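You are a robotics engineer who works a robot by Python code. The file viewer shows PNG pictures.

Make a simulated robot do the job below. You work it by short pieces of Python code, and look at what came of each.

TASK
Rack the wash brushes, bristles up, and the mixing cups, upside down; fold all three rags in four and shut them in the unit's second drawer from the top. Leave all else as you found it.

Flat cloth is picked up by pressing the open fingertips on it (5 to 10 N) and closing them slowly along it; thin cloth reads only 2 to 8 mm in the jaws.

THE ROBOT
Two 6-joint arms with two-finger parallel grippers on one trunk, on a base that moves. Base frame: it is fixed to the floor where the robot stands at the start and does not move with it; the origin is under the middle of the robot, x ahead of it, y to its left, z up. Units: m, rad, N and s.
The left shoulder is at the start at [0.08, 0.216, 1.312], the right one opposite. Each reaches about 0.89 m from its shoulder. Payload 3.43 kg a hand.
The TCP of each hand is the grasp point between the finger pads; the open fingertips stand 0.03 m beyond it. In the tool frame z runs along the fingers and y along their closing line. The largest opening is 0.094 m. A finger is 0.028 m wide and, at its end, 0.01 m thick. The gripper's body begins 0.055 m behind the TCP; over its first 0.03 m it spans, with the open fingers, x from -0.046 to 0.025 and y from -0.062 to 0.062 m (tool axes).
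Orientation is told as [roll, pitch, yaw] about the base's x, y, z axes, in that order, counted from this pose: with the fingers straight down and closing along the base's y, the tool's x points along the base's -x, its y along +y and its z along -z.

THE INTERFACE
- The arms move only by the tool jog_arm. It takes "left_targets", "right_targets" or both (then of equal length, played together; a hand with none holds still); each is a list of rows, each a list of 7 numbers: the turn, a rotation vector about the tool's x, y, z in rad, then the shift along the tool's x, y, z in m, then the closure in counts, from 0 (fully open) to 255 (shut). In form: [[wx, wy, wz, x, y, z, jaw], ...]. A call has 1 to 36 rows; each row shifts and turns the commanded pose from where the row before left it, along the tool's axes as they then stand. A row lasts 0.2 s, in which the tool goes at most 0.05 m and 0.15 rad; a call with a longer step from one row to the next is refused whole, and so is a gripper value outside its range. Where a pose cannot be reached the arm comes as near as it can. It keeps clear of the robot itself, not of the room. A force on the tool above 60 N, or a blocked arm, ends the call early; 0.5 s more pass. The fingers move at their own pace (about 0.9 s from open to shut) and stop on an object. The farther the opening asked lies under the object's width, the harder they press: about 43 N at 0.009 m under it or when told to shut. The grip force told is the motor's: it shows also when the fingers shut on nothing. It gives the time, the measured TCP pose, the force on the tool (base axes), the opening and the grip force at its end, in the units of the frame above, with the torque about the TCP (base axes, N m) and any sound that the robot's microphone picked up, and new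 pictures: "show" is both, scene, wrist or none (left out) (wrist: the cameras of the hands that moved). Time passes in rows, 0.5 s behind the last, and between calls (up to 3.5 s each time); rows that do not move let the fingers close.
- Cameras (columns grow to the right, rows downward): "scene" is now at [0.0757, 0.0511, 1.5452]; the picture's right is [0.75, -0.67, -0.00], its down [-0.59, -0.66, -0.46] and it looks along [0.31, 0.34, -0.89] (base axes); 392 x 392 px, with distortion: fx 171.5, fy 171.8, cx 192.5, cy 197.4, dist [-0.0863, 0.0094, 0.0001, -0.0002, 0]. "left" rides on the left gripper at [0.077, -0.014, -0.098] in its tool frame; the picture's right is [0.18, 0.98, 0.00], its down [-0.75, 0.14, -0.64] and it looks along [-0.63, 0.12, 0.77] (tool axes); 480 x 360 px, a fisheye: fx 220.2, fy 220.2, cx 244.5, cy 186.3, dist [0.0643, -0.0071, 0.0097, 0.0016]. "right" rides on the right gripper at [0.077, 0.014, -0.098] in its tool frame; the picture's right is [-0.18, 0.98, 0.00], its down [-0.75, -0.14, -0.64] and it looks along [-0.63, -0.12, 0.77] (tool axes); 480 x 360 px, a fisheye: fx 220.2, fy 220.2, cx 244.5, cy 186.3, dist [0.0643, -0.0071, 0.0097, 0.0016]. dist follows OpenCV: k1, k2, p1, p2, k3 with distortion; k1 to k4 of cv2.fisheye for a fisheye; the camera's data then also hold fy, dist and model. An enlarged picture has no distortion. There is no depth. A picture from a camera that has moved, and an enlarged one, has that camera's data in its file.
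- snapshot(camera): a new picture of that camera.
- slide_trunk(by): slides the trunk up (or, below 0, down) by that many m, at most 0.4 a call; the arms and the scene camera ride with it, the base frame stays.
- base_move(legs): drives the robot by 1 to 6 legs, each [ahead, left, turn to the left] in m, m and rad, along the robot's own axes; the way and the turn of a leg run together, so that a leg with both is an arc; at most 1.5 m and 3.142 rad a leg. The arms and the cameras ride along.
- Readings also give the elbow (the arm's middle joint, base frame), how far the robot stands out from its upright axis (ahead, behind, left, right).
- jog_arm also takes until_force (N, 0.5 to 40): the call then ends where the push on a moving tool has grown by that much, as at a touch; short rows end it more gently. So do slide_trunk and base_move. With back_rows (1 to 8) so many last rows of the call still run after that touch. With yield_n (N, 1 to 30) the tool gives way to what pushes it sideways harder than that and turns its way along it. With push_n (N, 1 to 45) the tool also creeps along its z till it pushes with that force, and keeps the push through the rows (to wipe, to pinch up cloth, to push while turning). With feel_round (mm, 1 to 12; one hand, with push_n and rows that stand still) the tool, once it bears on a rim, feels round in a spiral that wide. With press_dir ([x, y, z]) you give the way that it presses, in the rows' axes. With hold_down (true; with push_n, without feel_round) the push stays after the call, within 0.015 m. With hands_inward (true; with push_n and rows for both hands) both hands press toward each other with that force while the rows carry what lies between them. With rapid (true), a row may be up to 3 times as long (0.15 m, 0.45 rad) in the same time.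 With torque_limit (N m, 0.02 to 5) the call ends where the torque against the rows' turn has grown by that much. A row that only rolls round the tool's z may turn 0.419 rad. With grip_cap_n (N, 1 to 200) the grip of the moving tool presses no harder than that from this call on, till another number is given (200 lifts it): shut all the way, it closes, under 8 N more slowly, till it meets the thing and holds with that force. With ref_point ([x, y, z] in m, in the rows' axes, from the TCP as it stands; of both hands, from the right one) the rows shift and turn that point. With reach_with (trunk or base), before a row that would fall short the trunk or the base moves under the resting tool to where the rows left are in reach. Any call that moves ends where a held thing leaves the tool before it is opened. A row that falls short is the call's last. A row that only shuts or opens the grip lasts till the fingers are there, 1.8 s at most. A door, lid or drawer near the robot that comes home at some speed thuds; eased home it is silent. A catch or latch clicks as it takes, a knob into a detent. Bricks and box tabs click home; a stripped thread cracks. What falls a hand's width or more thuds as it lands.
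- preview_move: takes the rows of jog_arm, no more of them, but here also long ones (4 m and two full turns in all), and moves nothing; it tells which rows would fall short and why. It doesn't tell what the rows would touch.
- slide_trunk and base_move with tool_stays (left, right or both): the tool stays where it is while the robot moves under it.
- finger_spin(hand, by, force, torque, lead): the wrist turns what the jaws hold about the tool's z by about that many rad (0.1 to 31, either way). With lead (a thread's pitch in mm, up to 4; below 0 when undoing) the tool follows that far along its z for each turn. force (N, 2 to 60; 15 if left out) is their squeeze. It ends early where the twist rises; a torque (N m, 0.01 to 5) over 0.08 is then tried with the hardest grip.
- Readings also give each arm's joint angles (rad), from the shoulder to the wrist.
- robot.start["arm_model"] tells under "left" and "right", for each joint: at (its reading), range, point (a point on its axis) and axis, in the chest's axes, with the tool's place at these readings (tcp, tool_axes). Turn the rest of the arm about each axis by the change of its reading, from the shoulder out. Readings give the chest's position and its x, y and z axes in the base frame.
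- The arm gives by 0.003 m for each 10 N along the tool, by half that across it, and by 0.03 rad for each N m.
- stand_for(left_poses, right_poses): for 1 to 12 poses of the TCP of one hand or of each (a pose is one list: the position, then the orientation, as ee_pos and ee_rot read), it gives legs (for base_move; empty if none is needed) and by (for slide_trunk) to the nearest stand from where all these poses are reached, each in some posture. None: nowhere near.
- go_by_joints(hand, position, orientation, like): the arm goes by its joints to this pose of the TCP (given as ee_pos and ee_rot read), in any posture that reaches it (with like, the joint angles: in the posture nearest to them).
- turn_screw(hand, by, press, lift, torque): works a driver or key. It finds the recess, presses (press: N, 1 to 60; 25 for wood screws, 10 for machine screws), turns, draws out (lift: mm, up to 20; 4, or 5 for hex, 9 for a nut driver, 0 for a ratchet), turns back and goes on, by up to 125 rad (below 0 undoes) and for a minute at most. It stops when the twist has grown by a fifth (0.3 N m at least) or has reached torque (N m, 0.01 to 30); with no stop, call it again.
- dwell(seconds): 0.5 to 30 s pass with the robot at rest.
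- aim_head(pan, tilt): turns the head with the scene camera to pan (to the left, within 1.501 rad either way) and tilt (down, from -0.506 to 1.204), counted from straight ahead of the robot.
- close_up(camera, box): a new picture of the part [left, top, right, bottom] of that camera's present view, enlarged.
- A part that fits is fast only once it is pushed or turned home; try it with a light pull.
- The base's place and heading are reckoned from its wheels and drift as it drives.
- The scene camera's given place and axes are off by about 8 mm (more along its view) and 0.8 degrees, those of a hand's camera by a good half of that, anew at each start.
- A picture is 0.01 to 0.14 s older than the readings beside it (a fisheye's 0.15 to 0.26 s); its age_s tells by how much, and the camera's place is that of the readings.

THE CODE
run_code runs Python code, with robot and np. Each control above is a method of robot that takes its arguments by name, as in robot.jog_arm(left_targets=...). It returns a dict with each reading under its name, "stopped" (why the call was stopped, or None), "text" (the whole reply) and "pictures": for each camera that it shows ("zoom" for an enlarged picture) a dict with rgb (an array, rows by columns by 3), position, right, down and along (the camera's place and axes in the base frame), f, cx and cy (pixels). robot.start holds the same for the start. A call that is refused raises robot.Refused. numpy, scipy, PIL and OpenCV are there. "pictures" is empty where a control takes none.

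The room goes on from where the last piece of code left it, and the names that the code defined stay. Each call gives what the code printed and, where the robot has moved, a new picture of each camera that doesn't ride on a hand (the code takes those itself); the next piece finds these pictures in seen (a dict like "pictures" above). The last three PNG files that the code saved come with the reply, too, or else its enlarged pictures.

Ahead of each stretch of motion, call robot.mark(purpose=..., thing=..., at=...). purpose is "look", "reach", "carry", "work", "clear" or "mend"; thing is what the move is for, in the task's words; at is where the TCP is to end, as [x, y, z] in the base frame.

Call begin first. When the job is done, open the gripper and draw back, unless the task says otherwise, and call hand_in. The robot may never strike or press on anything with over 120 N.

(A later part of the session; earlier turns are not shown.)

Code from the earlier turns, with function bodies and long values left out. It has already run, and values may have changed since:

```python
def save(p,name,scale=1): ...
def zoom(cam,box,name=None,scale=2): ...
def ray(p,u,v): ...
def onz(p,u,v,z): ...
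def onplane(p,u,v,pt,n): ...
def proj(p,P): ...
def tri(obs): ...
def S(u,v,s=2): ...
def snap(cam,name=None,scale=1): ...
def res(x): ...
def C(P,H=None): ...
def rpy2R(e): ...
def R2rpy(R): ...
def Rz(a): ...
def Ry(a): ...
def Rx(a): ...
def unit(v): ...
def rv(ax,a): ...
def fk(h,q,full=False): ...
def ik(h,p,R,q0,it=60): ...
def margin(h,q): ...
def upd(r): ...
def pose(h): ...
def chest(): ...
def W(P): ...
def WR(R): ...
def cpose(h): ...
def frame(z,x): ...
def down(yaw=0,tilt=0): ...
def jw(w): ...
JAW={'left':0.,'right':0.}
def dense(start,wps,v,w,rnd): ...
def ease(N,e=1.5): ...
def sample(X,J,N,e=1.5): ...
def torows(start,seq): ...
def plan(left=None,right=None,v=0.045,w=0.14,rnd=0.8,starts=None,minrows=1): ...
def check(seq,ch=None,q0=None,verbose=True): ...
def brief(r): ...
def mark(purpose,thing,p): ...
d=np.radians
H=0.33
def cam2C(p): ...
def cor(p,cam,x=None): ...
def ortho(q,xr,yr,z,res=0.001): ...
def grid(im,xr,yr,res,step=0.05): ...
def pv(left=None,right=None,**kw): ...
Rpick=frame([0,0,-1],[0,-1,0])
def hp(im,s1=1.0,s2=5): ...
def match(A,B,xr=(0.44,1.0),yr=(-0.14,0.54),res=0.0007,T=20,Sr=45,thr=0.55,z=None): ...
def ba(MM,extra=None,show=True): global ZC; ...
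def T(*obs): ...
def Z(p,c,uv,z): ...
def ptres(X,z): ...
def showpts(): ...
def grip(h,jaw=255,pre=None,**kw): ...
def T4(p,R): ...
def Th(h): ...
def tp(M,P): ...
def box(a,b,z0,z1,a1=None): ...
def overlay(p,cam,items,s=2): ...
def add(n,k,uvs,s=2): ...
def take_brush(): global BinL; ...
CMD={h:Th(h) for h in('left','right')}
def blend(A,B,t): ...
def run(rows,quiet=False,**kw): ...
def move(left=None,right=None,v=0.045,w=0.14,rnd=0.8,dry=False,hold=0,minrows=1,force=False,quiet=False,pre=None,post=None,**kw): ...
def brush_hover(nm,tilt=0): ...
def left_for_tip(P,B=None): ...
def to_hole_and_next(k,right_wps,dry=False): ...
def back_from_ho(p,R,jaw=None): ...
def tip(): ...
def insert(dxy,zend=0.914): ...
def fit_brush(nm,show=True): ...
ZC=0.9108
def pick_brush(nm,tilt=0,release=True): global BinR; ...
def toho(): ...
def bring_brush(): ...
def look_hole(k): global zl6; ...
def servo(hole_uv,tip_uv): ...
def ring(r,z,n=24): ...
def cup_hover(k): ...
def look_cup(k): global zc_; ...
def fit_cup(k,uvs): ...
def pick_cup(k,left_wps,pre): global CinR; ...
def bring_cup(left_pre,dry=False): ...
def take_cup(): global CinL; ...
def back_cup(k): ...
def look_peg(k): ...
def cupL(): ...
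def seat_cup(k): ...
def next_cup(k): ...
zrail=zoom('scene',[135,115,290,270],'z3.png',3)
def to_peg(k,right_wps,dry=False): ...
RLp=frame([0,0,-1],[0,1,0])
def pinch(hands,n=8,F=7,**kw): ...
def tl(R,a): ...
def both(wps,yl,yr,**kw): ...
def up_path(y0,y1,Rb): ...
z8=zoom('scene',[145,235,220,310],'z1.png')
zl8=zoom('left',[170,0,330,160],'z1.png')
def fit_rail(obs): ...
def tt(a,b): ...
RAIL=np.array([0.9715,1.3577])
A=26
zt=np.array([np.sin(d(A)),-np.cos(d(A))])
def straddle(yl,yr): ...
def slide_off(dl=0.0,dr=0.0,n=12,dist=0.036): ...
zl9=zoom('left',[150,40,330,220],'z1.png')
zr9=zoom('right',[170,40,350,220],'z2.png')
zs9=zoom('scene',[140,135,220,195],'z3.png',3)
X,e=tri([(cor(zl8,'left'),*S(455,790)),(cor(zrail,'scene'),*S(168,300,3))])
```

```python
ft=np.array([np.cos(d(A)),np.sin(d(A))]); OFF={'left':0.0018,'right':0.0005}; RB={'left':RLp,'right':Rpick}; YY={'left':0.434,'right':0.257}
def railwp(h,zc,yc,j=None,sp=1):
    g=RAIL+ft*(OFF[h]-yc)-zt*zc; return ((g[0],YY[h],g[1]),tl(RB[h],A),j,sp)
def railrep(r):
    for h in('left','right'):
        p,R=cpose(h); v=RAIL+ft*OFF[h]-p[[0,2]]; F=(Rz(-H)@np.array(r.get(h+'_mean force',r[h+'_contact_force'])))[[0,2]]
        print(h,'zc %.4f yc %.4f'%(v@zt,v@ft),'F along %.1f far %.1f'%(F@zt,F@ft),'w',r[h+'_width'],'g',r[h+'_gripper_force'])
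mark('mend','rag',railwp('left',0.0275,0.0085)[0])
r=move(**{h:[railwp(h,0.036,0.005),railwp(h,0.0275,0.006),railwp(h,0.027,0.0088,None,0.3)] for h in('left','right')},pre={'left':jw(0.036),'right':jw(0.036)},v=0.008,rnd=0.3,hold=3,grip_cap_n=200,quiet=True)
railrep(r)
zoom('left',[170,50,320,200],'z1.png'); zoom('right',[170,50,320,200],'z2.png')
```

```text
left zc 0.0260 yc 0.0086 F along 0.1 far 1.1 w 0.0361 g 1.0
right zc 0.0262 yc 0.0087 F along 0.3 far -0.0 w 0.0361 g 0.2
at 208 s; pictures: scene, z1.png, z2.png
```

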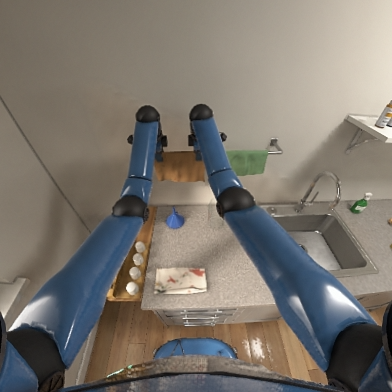

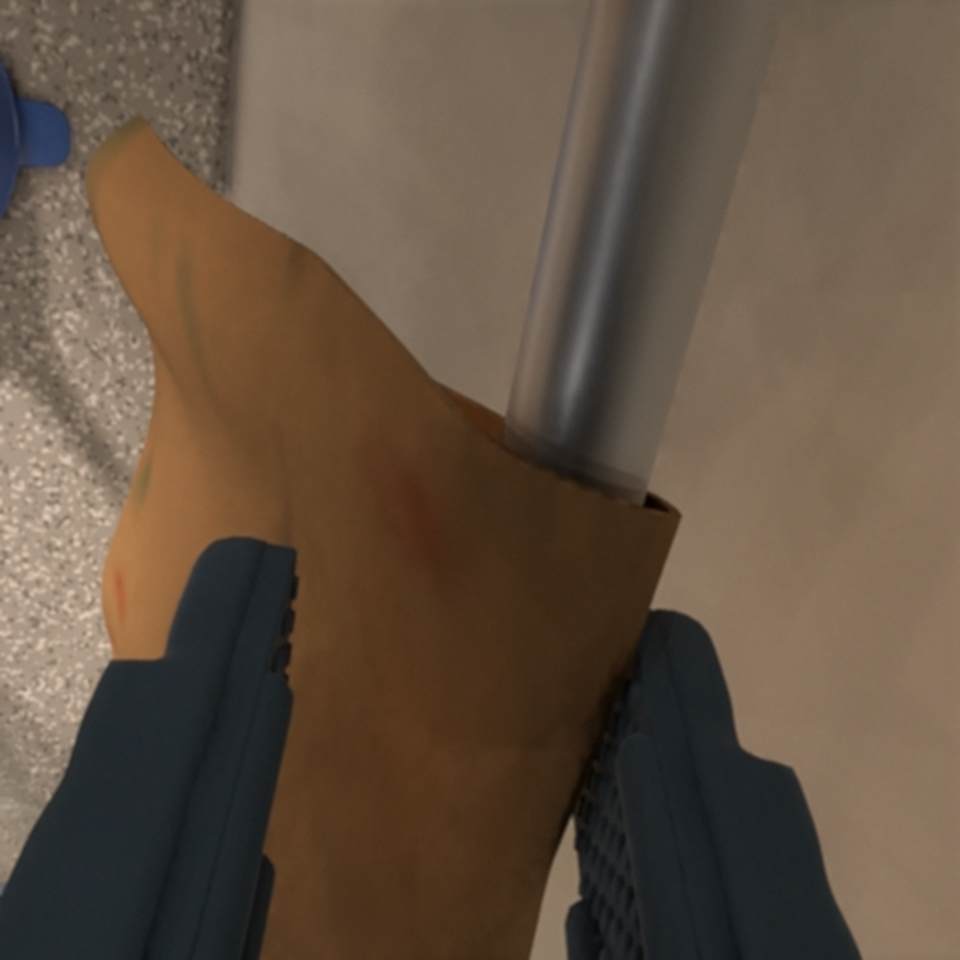

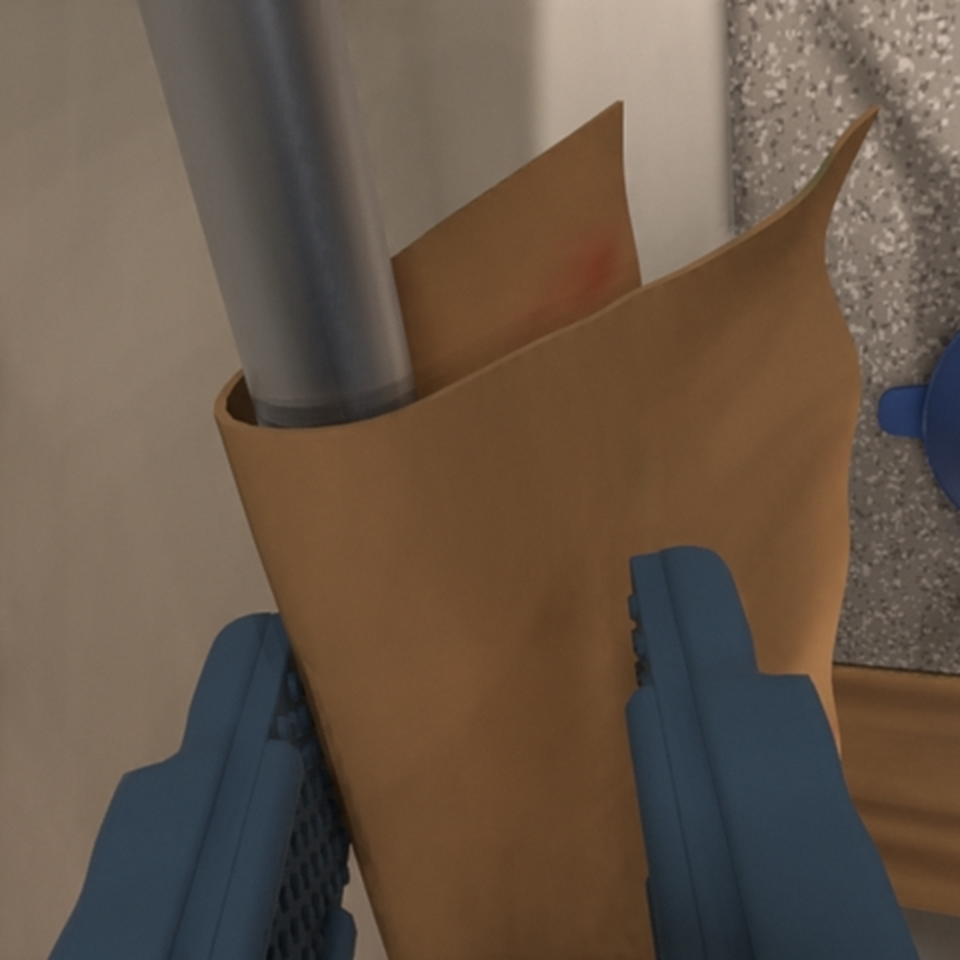

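```python
j=int(JAW['left'])
rows={'left':[[0,0,0,0,-0.0007,0,j]]+[[0,0,0,0,0,0.025/8,j]]*8+[[0,0,0,0,0,0,j]]*2,'right':[[0,0,0,0,0.0012,0,j]]+[[0,0,0,0,0,0.025/8,j]]*8+[[0,0,0,0,0,0,j]]*2}
mark('mend','rag',railwp('left',0.001,0.0085)[0])
r=run(rows,quiet=True); railrep(r)
zl9=zoom('left',[150,40,330,220],'z1.png'); zr9=zoom('right',[170,40,350,220],'z2.png'); zs9=zoom('scene',[140,135,220,195],'z3.png',3)
```

```text
left zc 0.0015 yc 0.0081 F along -0.9 far 6.8 w 0.0369 g 3.6
right zc 0.0008 yc 0.0067 F along -0.7 far 5.4 w 0.0364 g 2.9
at 212 s; pictures: scene, z1.png, z2.png, z3.png
```

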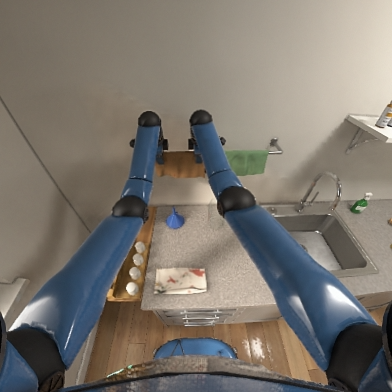

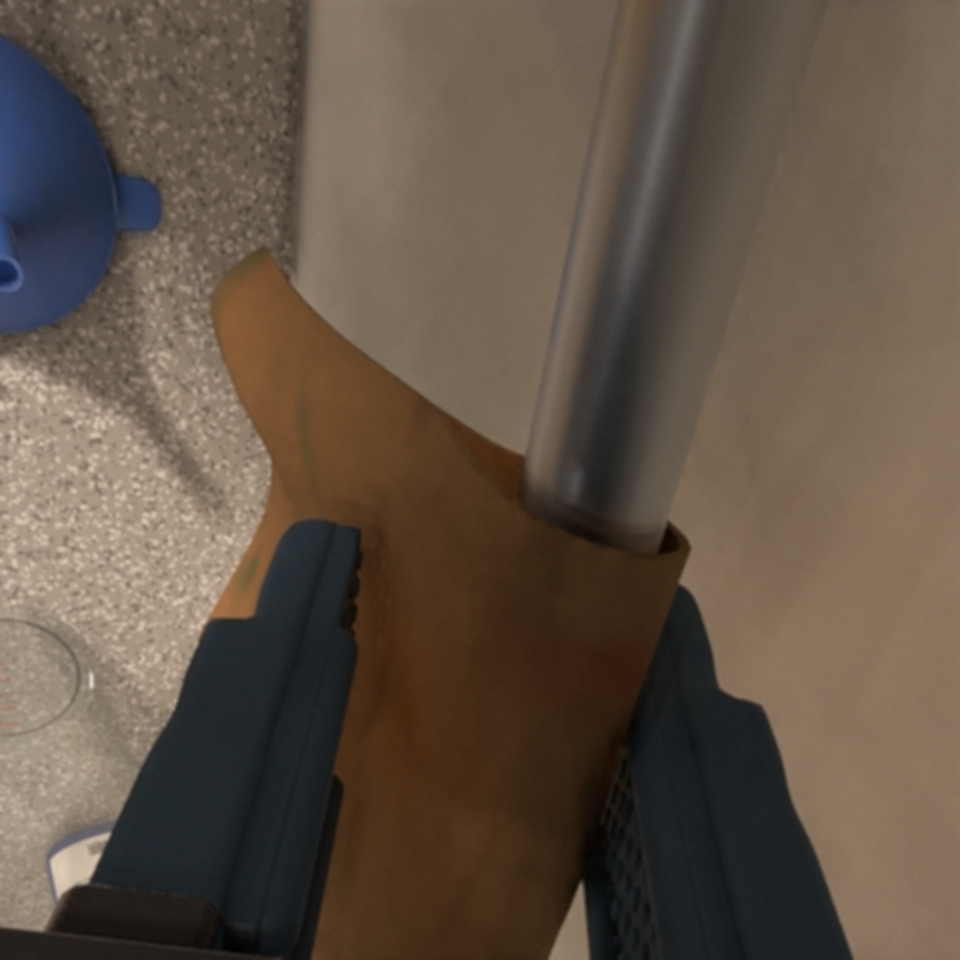

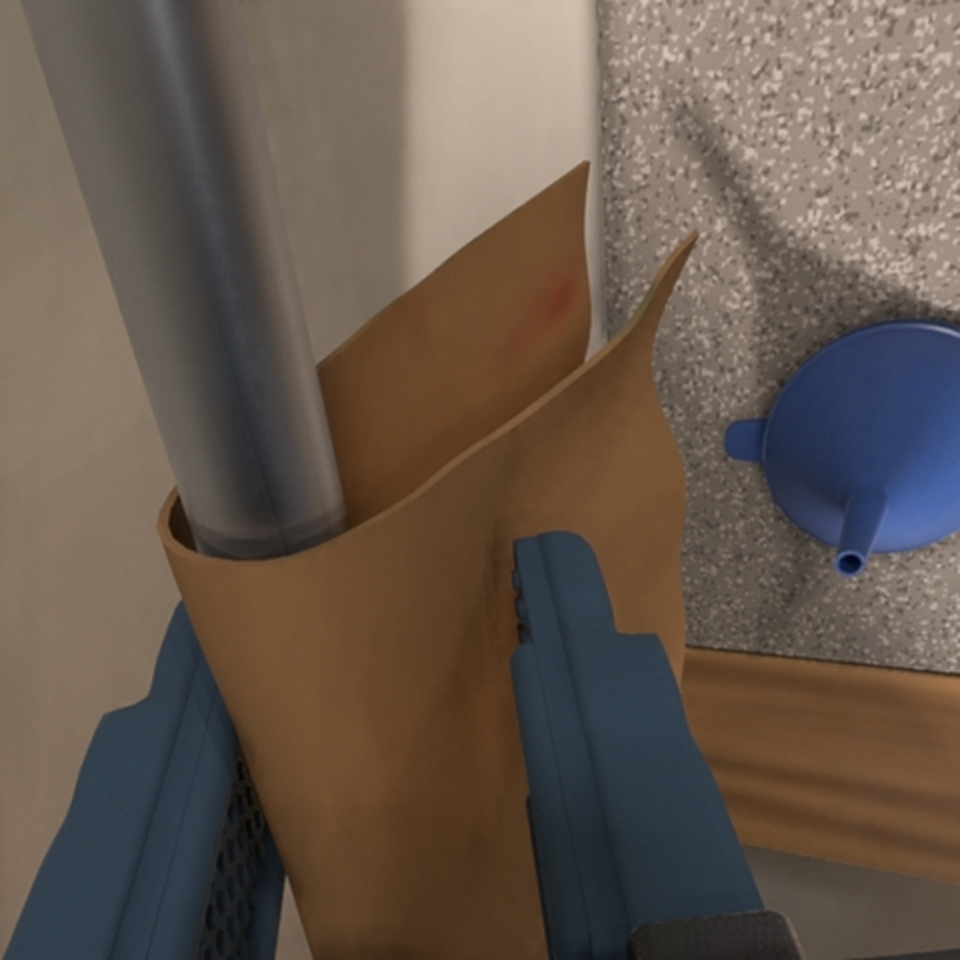

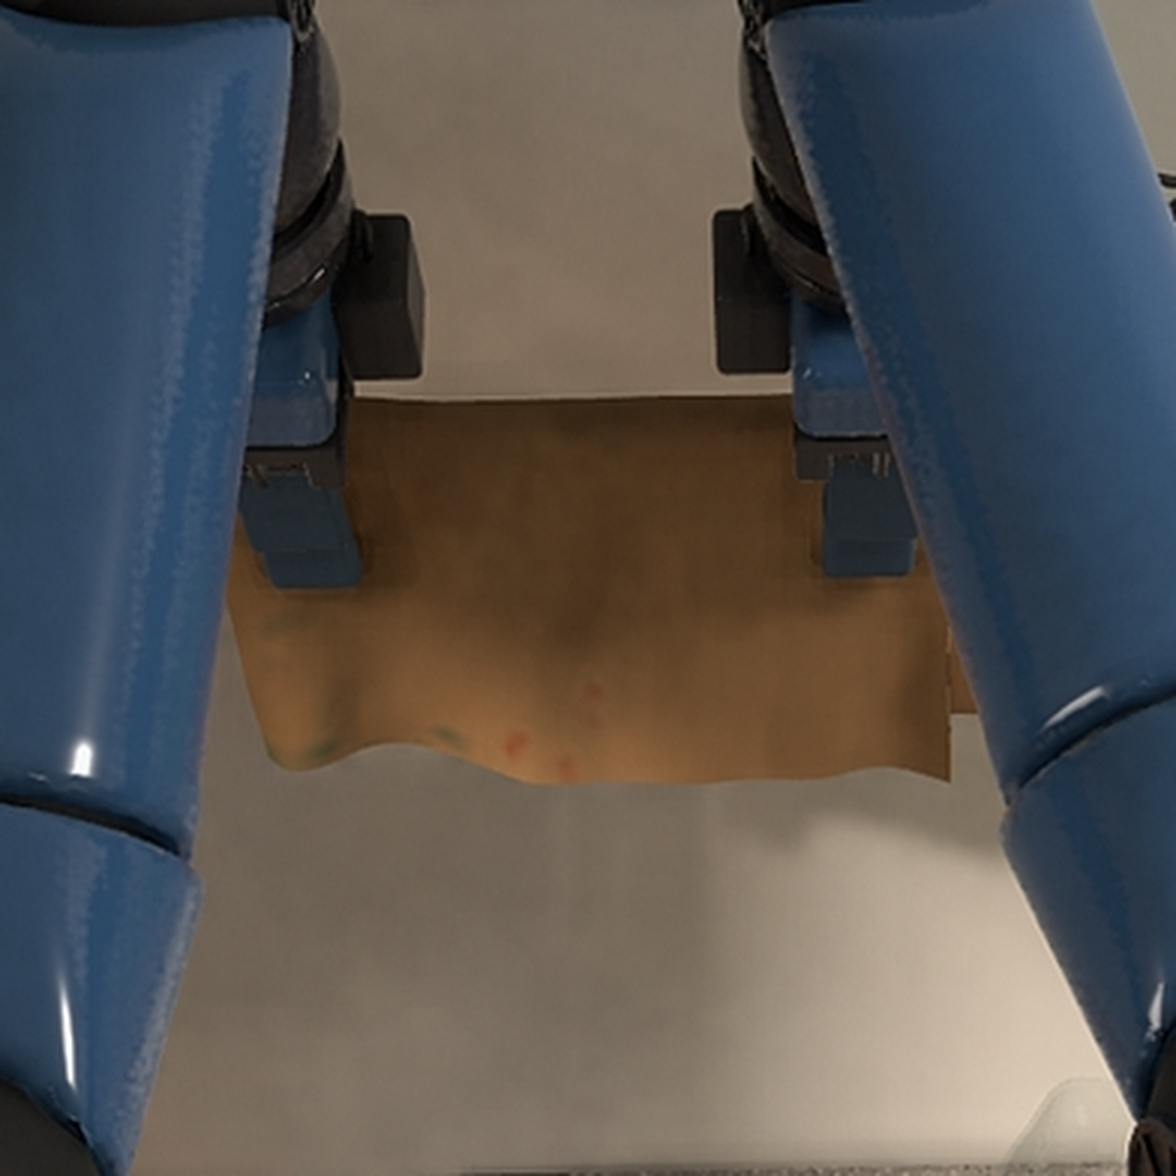

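```python
j=int(JAW['left'])
rows={'left':[[0,0,0,0,0.0095,0,j],[0,0,0,0,0,0,255]]+[[0,0,0,0,0,0,255]]*3,'right':[[0,0,0,0,-0.009,0,j],[0,0,0,0,0,0,255]]+[[0,0,0,0,0,0,255]]*3}
mark('mend','rag',railwp('left',0.001,0.0)[0])
r=run(rows,quiet=True,grip_cap_n=12); railrep(r)
```

```text
left zc 0.0019 yc 0.0010 F along 0.2 far 0.1 w 0.0309 g 0.1
right zc 0.0017 yc 0.0003 F along 0.1 far -0.0 w 0.028 g 0.0
at 213 s; pictures: scene
```

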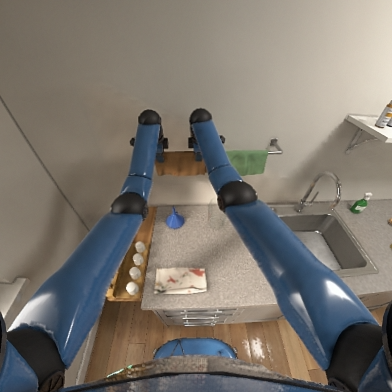

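```python
r=upd(robot.dwell(seconds=0.6)); railrep(r)
```

```text
left zc 0.0029 yc 0.0003 F along 0.5 far 5.2 w 0.0226 g 11.0
right zc 0.0018 yc -0.0017 F along -2.7 far 1.3 w 0.0226 g 12.0
at 215 s; pictures: scene
```

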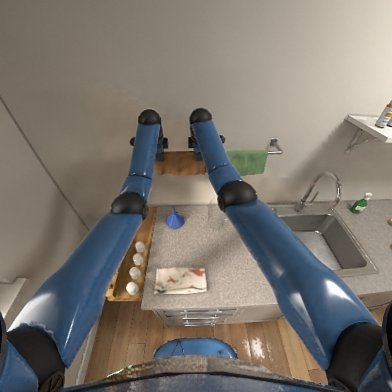

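```python
def pull(dist,n,dl=0.0,dr=0.0,hold=2,**kw):
    if np.isscalar(dist): dist=(dist,dist)
    rows={'left':[[0,0,0,0,dl if i==0 else 0,-dist[0]/n,255] for i in range(n)]+[[0,0,0,0,0,0,255]]*hold,'right':[[0,0,0,0,-dr if i==0 else 0,-dist[1]/n,255] for i in range(n)]+[[0,0,0,0,0,0,255]]*hold}
    p,R=cpose('left'); mark('work','rag',p-R[:,2]*dist[0])
    r=run(rows,quiet=True,**kw); print(r['stopped']); railrep(r); return r
r=pull((0.0245,0.0255),10,0.0007,0.0002)
zl9=zoom('left',[170,70,320,220],'z1.png'); zr9=zoom('right',[170,70,320,220],'z2.png')
```

```text
None
left zc 0.0231 yc 0.0003 F along 3.5 far -0.6 w 0.0181 g 10.8
right zc 0.0225 yc -0.0003 F along 3.2 far -1.0 w 0.0181 g 12.0
at 217 s; pictures: scene, z1.png, z2.png
```

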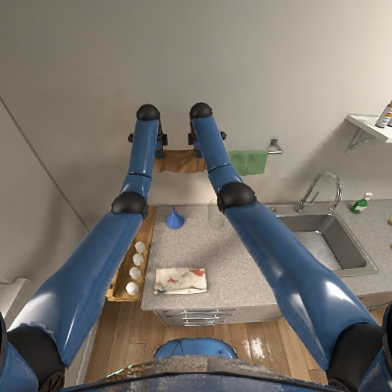

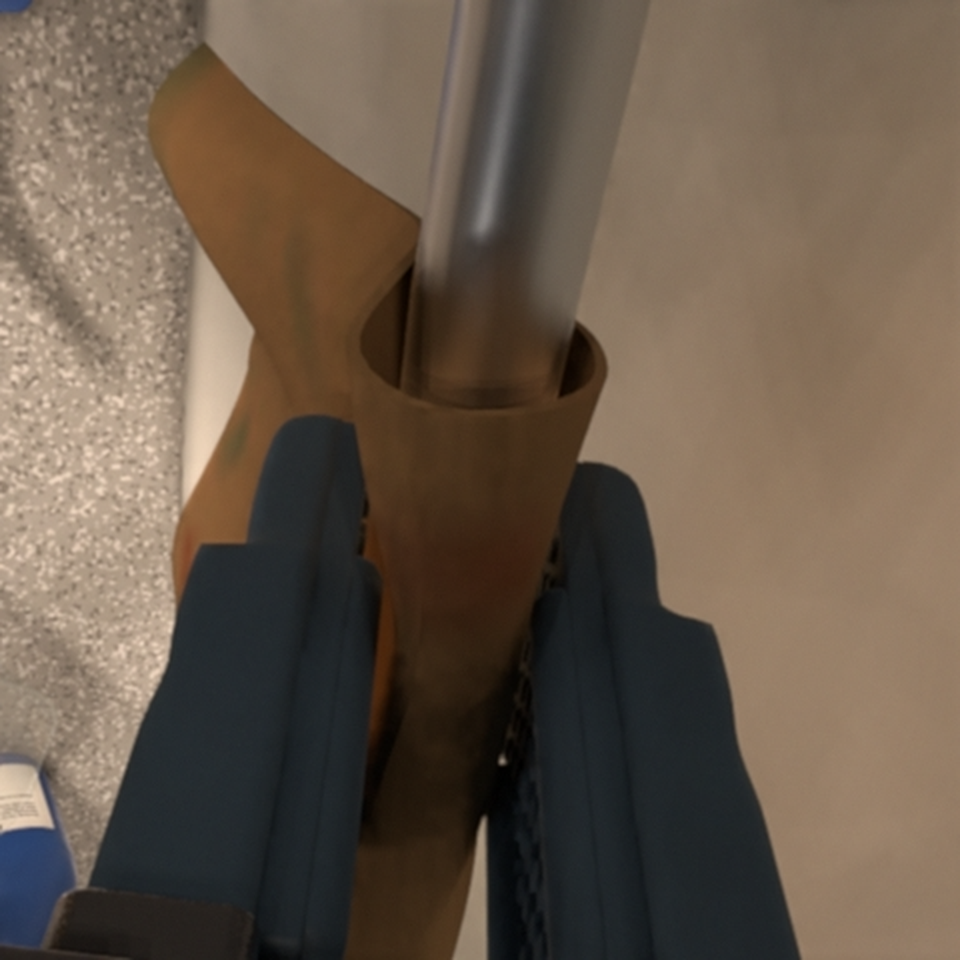

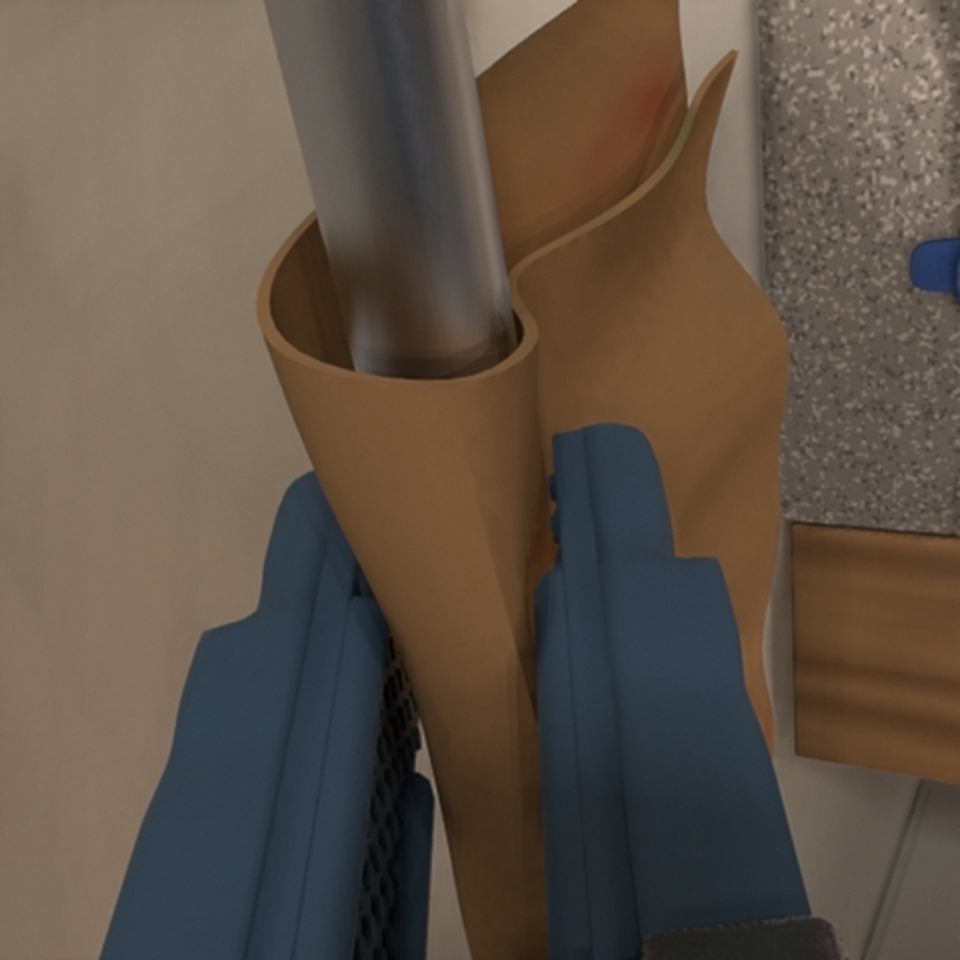

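```python
r=pull((0.009,0.0095),9,hold=4)
zl9=zoom('left',[170,70,320,220],'z1.png'); zr9=zoom('right',[170,70,320,220],'z2.png')
```

```text
None
left zc 0.0412 yc 0.0013 F along -4.4 far 1.0 w 0.0065 g 34.9
right zc 0.0398 yc 0.0014 F along -1.4 far 1.6 w 0.0126 g 8.6
at 221 s; pictures: scene, z1.png, z2.png
```

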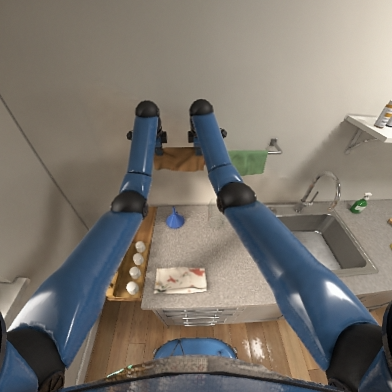

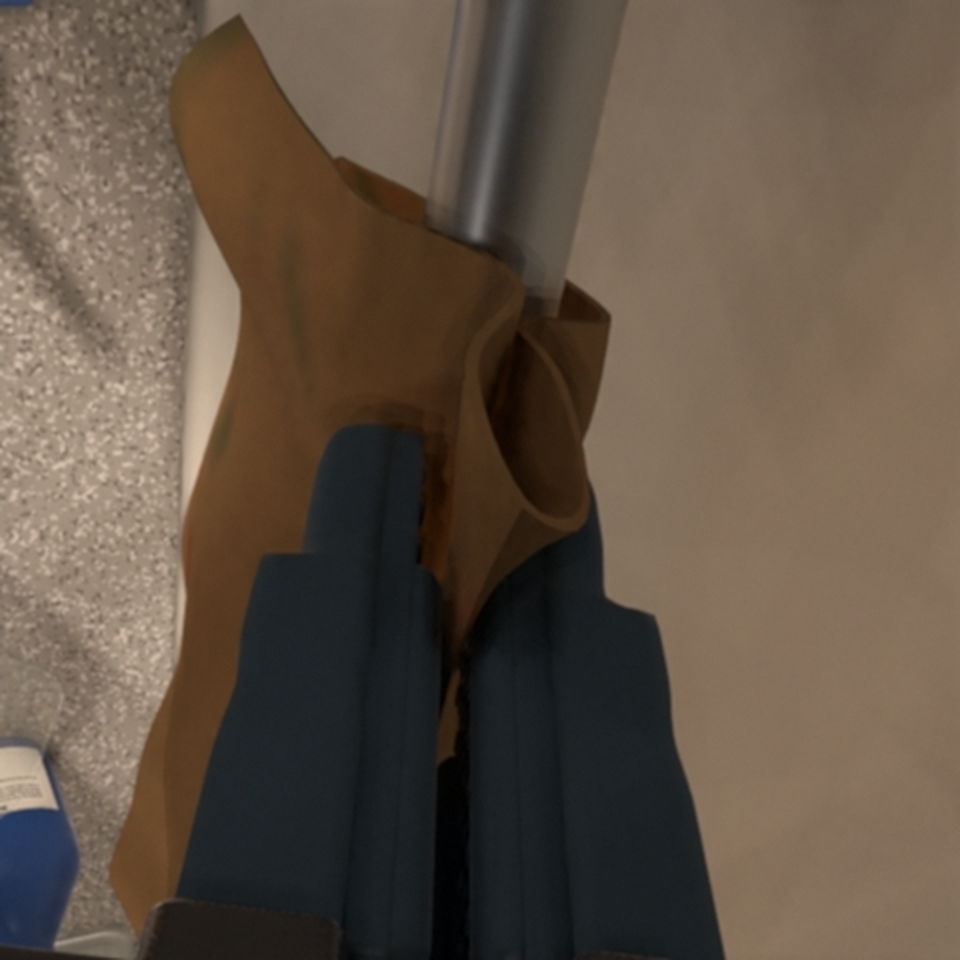

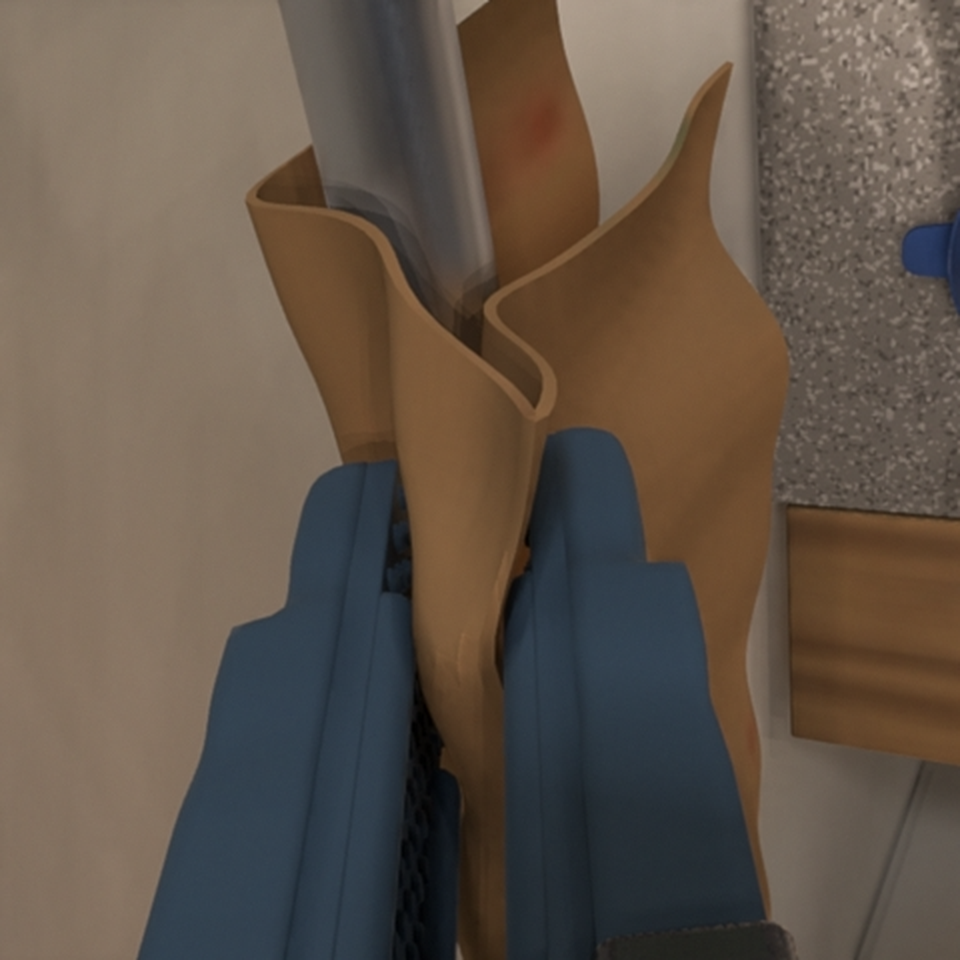

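```python
r=run({h:[[0,0,0,0,0,0,255]]*3 for h in('left','right')},quiet=True,grip_cap_n=200); railrep(r)
zl9=zoom('left',[170,70,320,220],'z1.png'); zr9=zoom('right',[170,70,320,220],'z2.png')
```

```text
left zc 0.0412 yc 0.0013 F along -6.7 far 1.4 w 0.0065 g 35.1
right zc 0.0402 yc 0.0007 F along -2.6 far 1.5 w 0.0076 g 19.1
at 224 s; pictures: scene, z1.png, z2.png
```

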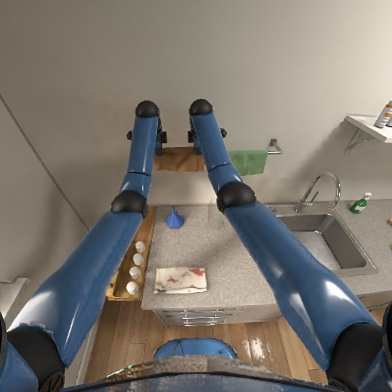

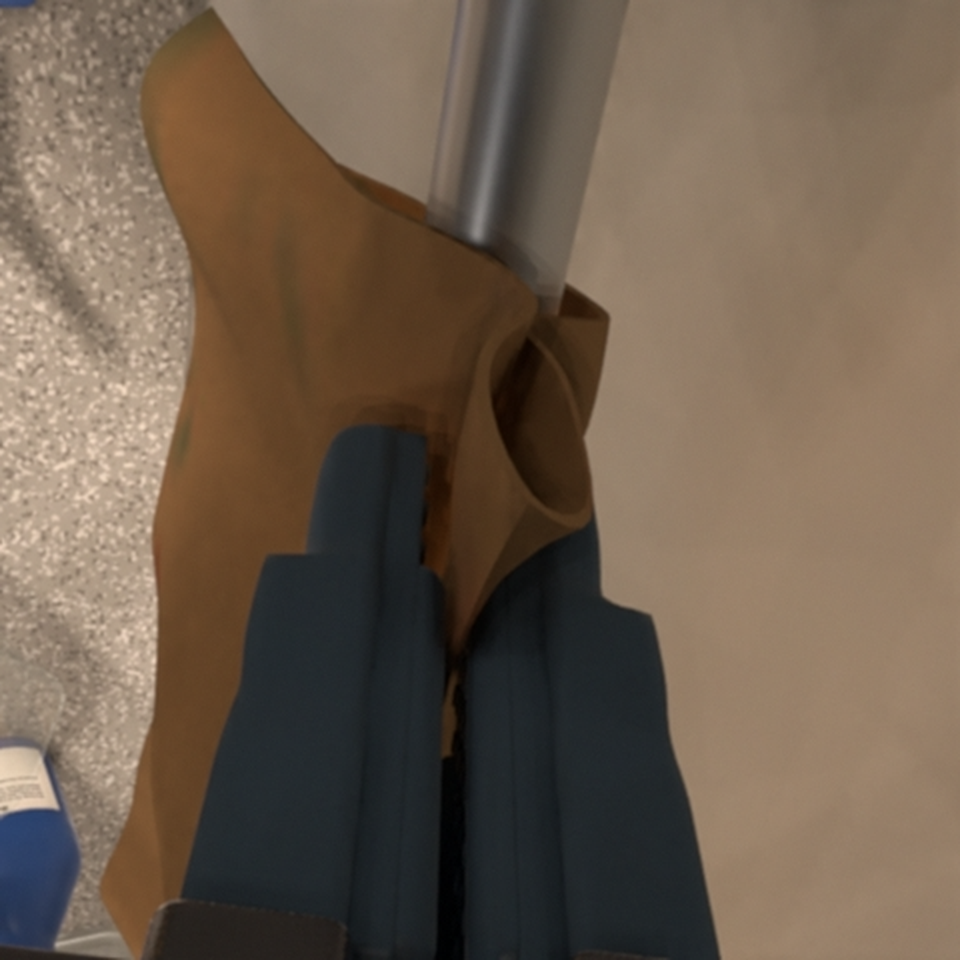

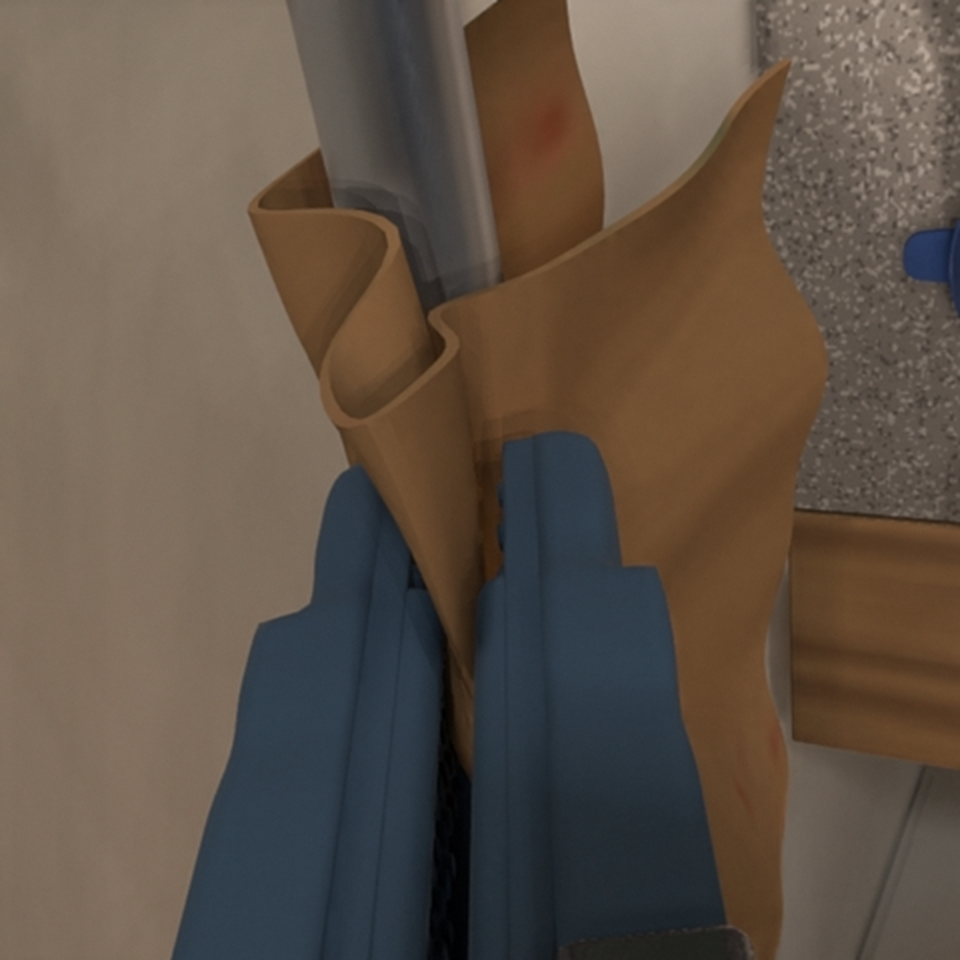

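```python
print([Z(z8,'scene',uv,ZC+0.004) for uv in [(107,602),(138,342),(615,336),(637,573),(380,600),(380,325)]])
yl,yr_=cpose('left')[0][1],cpose('right')[0][1]
CMD['left']=Th('left'); CMD['right']=Th('right')
wps=[(0.93,1.44,31,None,0.6),(0.875,1.44,42,None,0.8),(0.83,1.33,42,None,1),(0.805,1.14,27,None,1),(0.80,1.05,20,None,0.8)]
mark('carry','rag',(0.80,yl,1.05))
r=both(wps,yl,yr_,v=0.025)
snap('left','l.png',2); snap('right','r.png',2); z=zoom('scene',[145,205,220,280],'z1.png')
```

```text
[array([0.5196, 0.4782, 0.9148]), array([0.6364, 0.4791, 0.9148]), array([0.6332, 0.2406, 0.9148]), array([0.5253, 0.2386, 0.9148]), array([0.5173, 0.3552, 0.9148]), array([0.6418, 0.3583, 0.9148])]
left rows 25 err 0.0000 margin(j,row) (0.074, 6, 6) maxdq 0.15 elbow z 1.18 q [-0.15  0.42  0.    1.47 -0.06 -1.55 -1.41]
right rows 25 err 0.0001 margin(j,row) (0.139, 6, 6) maxdq 0.16 elbow z 1.19 q [-0.35  0.5   0.    1.33 -0.11 -1.51 -1.24]
t=229.7 stopped=None
 left: C[0.8022 0.4336 1.045 ] z[ 0.336 -0.003 -0.942] y[0.942 0.002 0.336] F[ 0.4 -0.3  0.5] w=0.0065 g=33.7
 right: C[0.8005 0.2589 1.0482] z[ 0.344  0.001 -0.939] y[-0.939  0.001 -0.344] F[-0.6  0.3  0.7] w=0.0075 g=18.8
 chest C[0.161  0.3    1.4939]
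 left joints allow a turn about the tool's z of: [1.571, -4.363]
 right joints allow a turn about the tool's z of: [4.189, -1.745]
at 230 s; pictures: scene, l.png, r.png, z1.png
```

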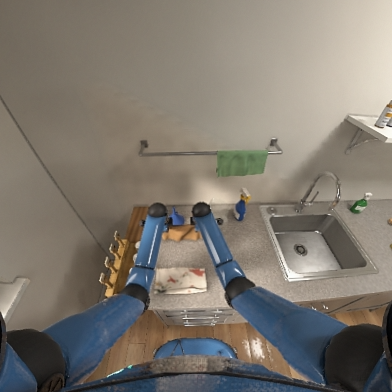

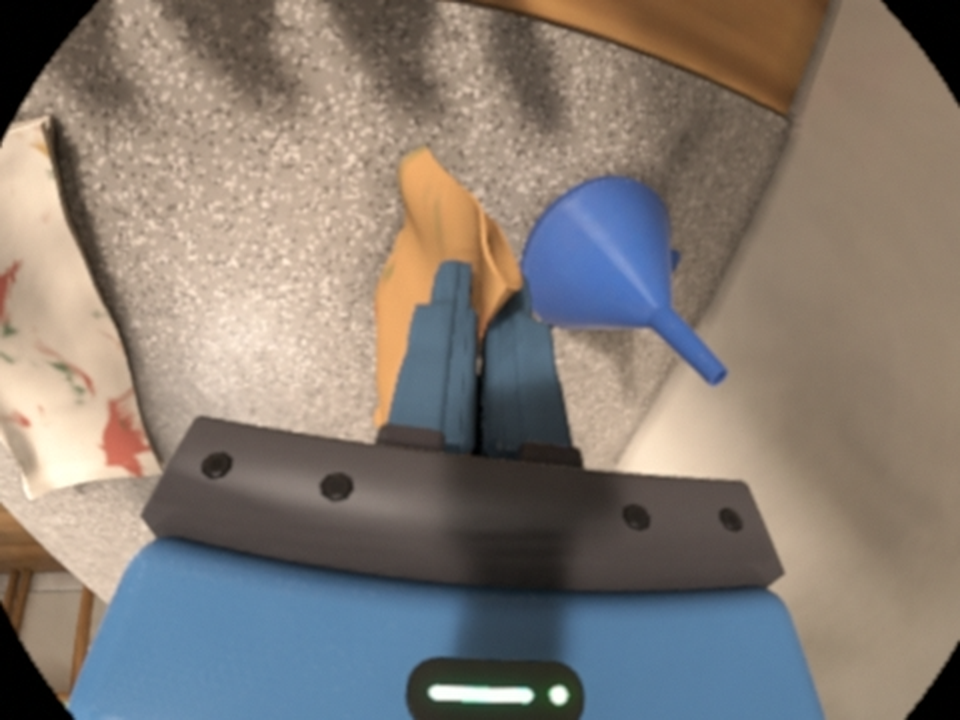

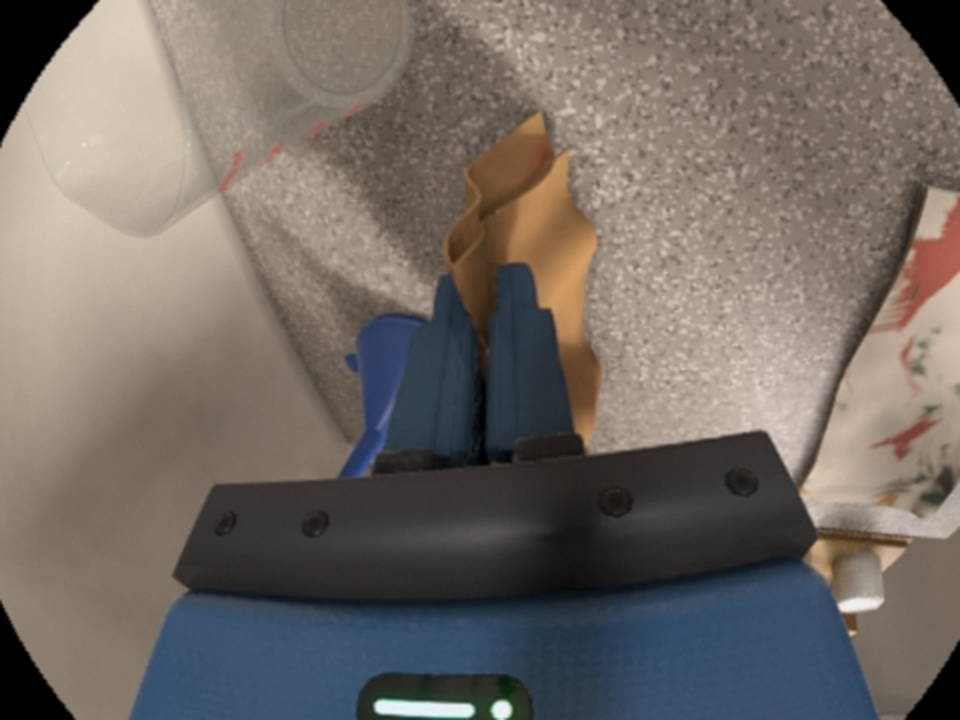

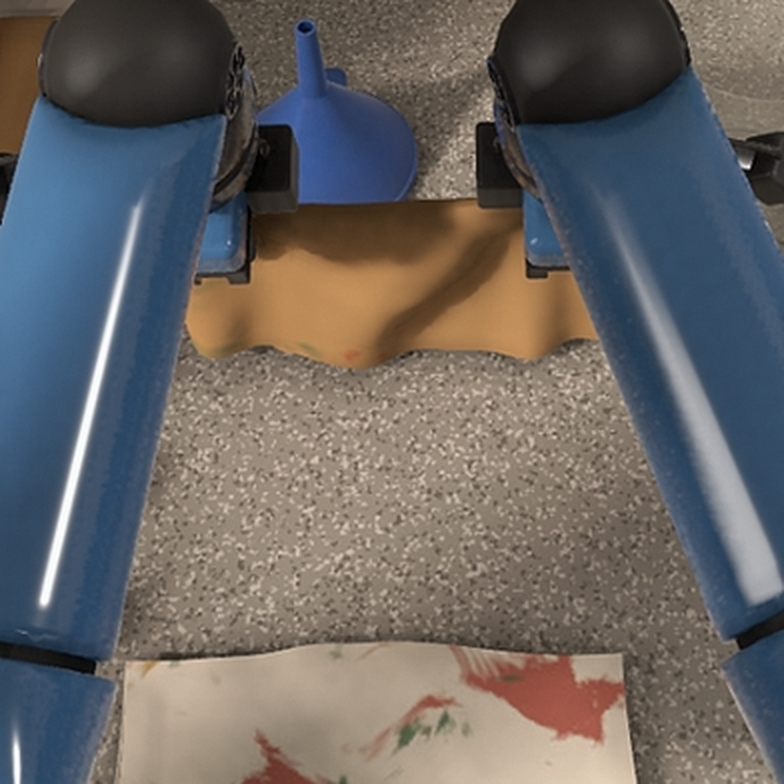

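```python
mark('work','rag',(0.672,yl,0.954))
r=both([(0.785,1.02,24,None,1),(0.722,0.972,34,None,1),(0.672,0.955,40,None,1)],yl,yr_,v=0.016)
snap('left','l.png',2); snap('right','r.png',2); z=zoom('scene',[145,215,220,290],'z1.png')
```

```text
left rows 12 err 0.0000 margin(j,row) (0.487, 6, 0) maxdq 0.06 elbow z 1.13 q [-0.25 -0.13  0.    1.76 -0.21 -0.96 -1.24]
right rows 12 err 0.0001 margin(j,row) (0.52, 6, 0) maxdq 0.05 elbow z 1.13 q [-0.54 -0.02  0.    1.65 -0.38 -1.03 -0.95]
t=233.5 stopped=None
 left: C[0.6714 0.4316 0.9533] z[ 0.635  0.003 -0.773] y[ 0.773 -0.001  0.635] F[-0.1  0.8  0.3] w=0.0065 g=34.2
 right: C[0.6738 0.2575 0.953 ] z[ 0.637  0.001 -0.771] y[-0.771  0.003 -0.637] F[-0.1  0.3 -0.2] w=0.0075 g=18.9
 chest C[0.161  0.3    1.4939]
 left joints allow a turn about the tool's z of: [1.745, -4.189]
 right joints allow a turn about the tool's z of: [3.84, -1.92]
at 234 s; pictures: scene, l.png, r.png, z1.png
```

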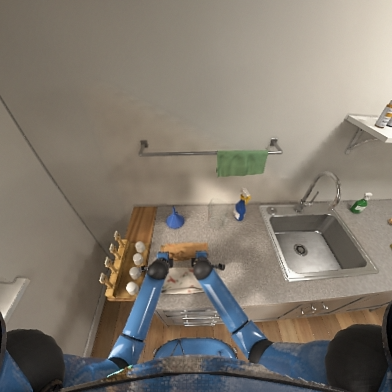

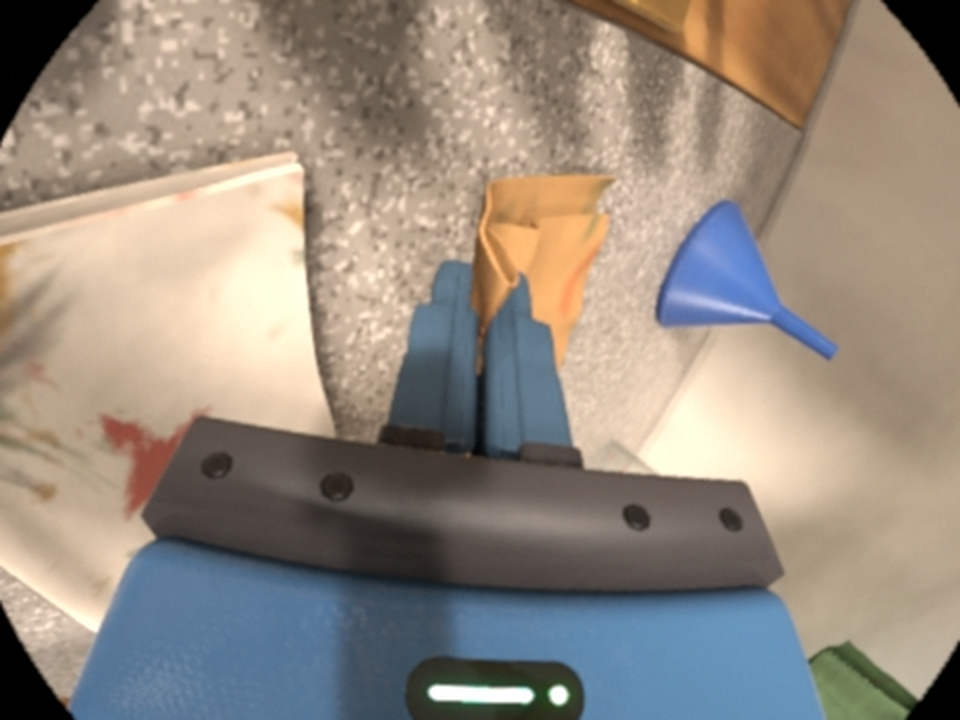

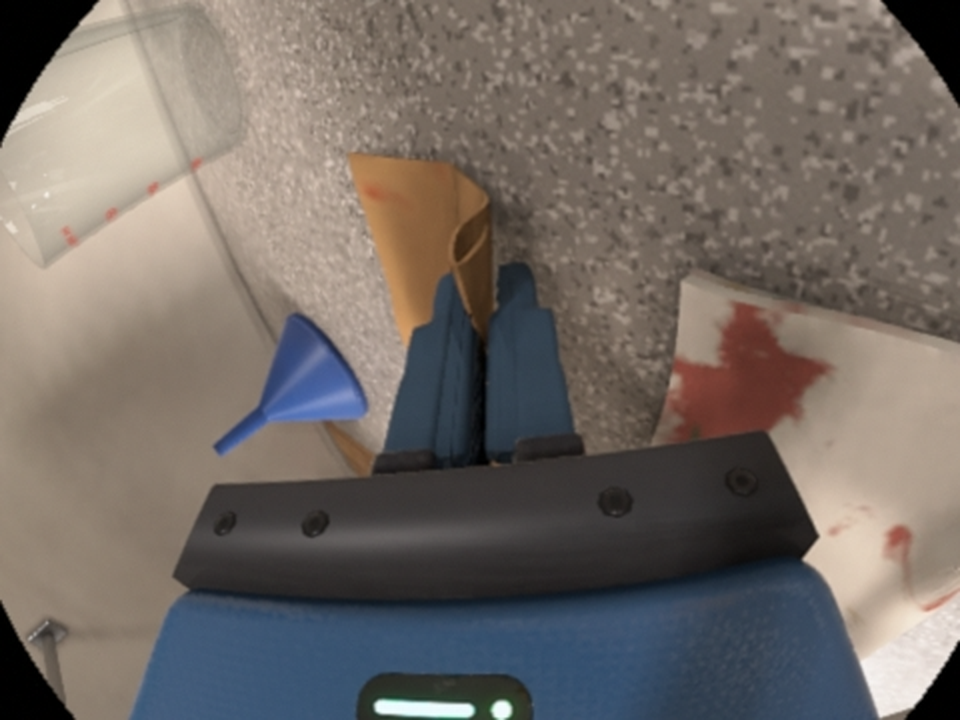

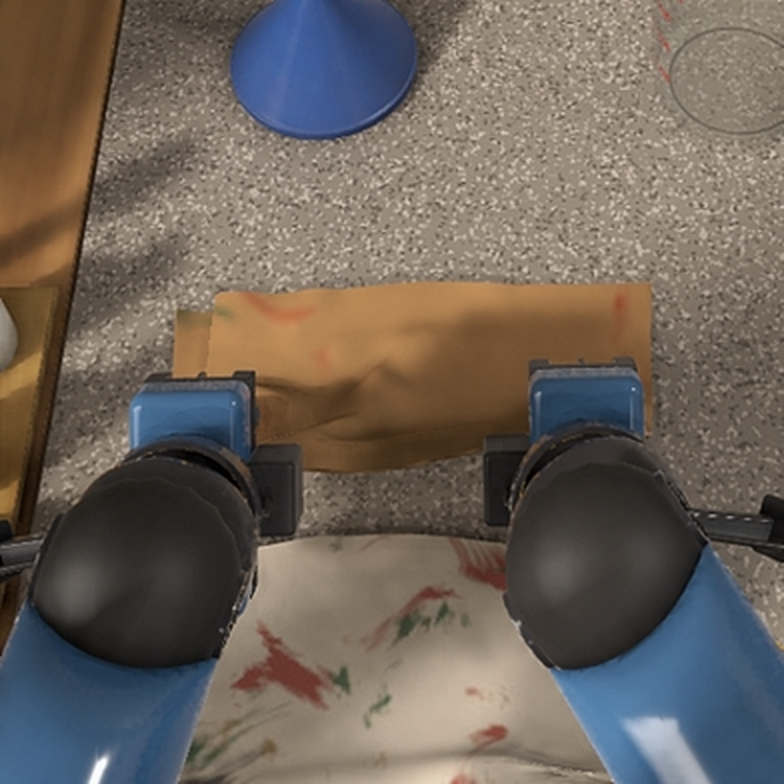

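```python
pre_=RAIL-zt*0.08
def up_path(x0,y0,y1,Rb): return [((x0-0.027,y0,0.988),tl(Rb,40),None,0.5),((x0-0.01,y0,1.05),tl(Rb,38)),((0.84,y1,1.30),tl(Rb,38),jw(0.045)),((pre_[0],y1,pre_[1]),tl(Rb,A))]
mark('clear','rag',(0.645,yl,0.99))
r=move(left=up_path(0.672,yl,0.345,RLp),right=up_path(0.672,yr_,0.170,Rpick),pre={'left':jw(0.024),'right':jw(0.024)},v=0.04)
z9=zoom('scene',[145,215,225,305],'z1.png')
```

```text
left rows 18 err 0.0001 margin(j,row) (0.131, 6, 15) maxdq 0.22 elbow z 1.13 q [-0.26  1.31  0.    0.96 -0.12 -1.83 -1.36]
right rows 18 err 0.0001 margin(j,row) (0.101, 6, 15) maxdq 0.21 elbow z 1.13 q [-0.15  1.28  0.    1.05 -0.06 -1.87 -1.46]
t=238.4 stopped=None
 left: C[0.9343 0.3463 1.4262] z[ 0.437  0.003 -0.9  ] y[0.9   0.002 0.437] F[0.4 0.3 0.3] w=0.0446 g=0.0
 right: C[0.9353 0.1695 1.4304] z[ 0.438  0.005 -0.899] y[-0.899  0.002 -0.438] F[-0.3  0.2  0.7] w=0.0443 g=0.0
 chest C[0.1608 0.3001 1.4938]
 left joints allow a turn about the tool's z of: [1.571, -4.363]
 right joints allow a turn about the tool's z of: [4.363, -1.396]
at 238 s; pictures: scene, z1.png
```

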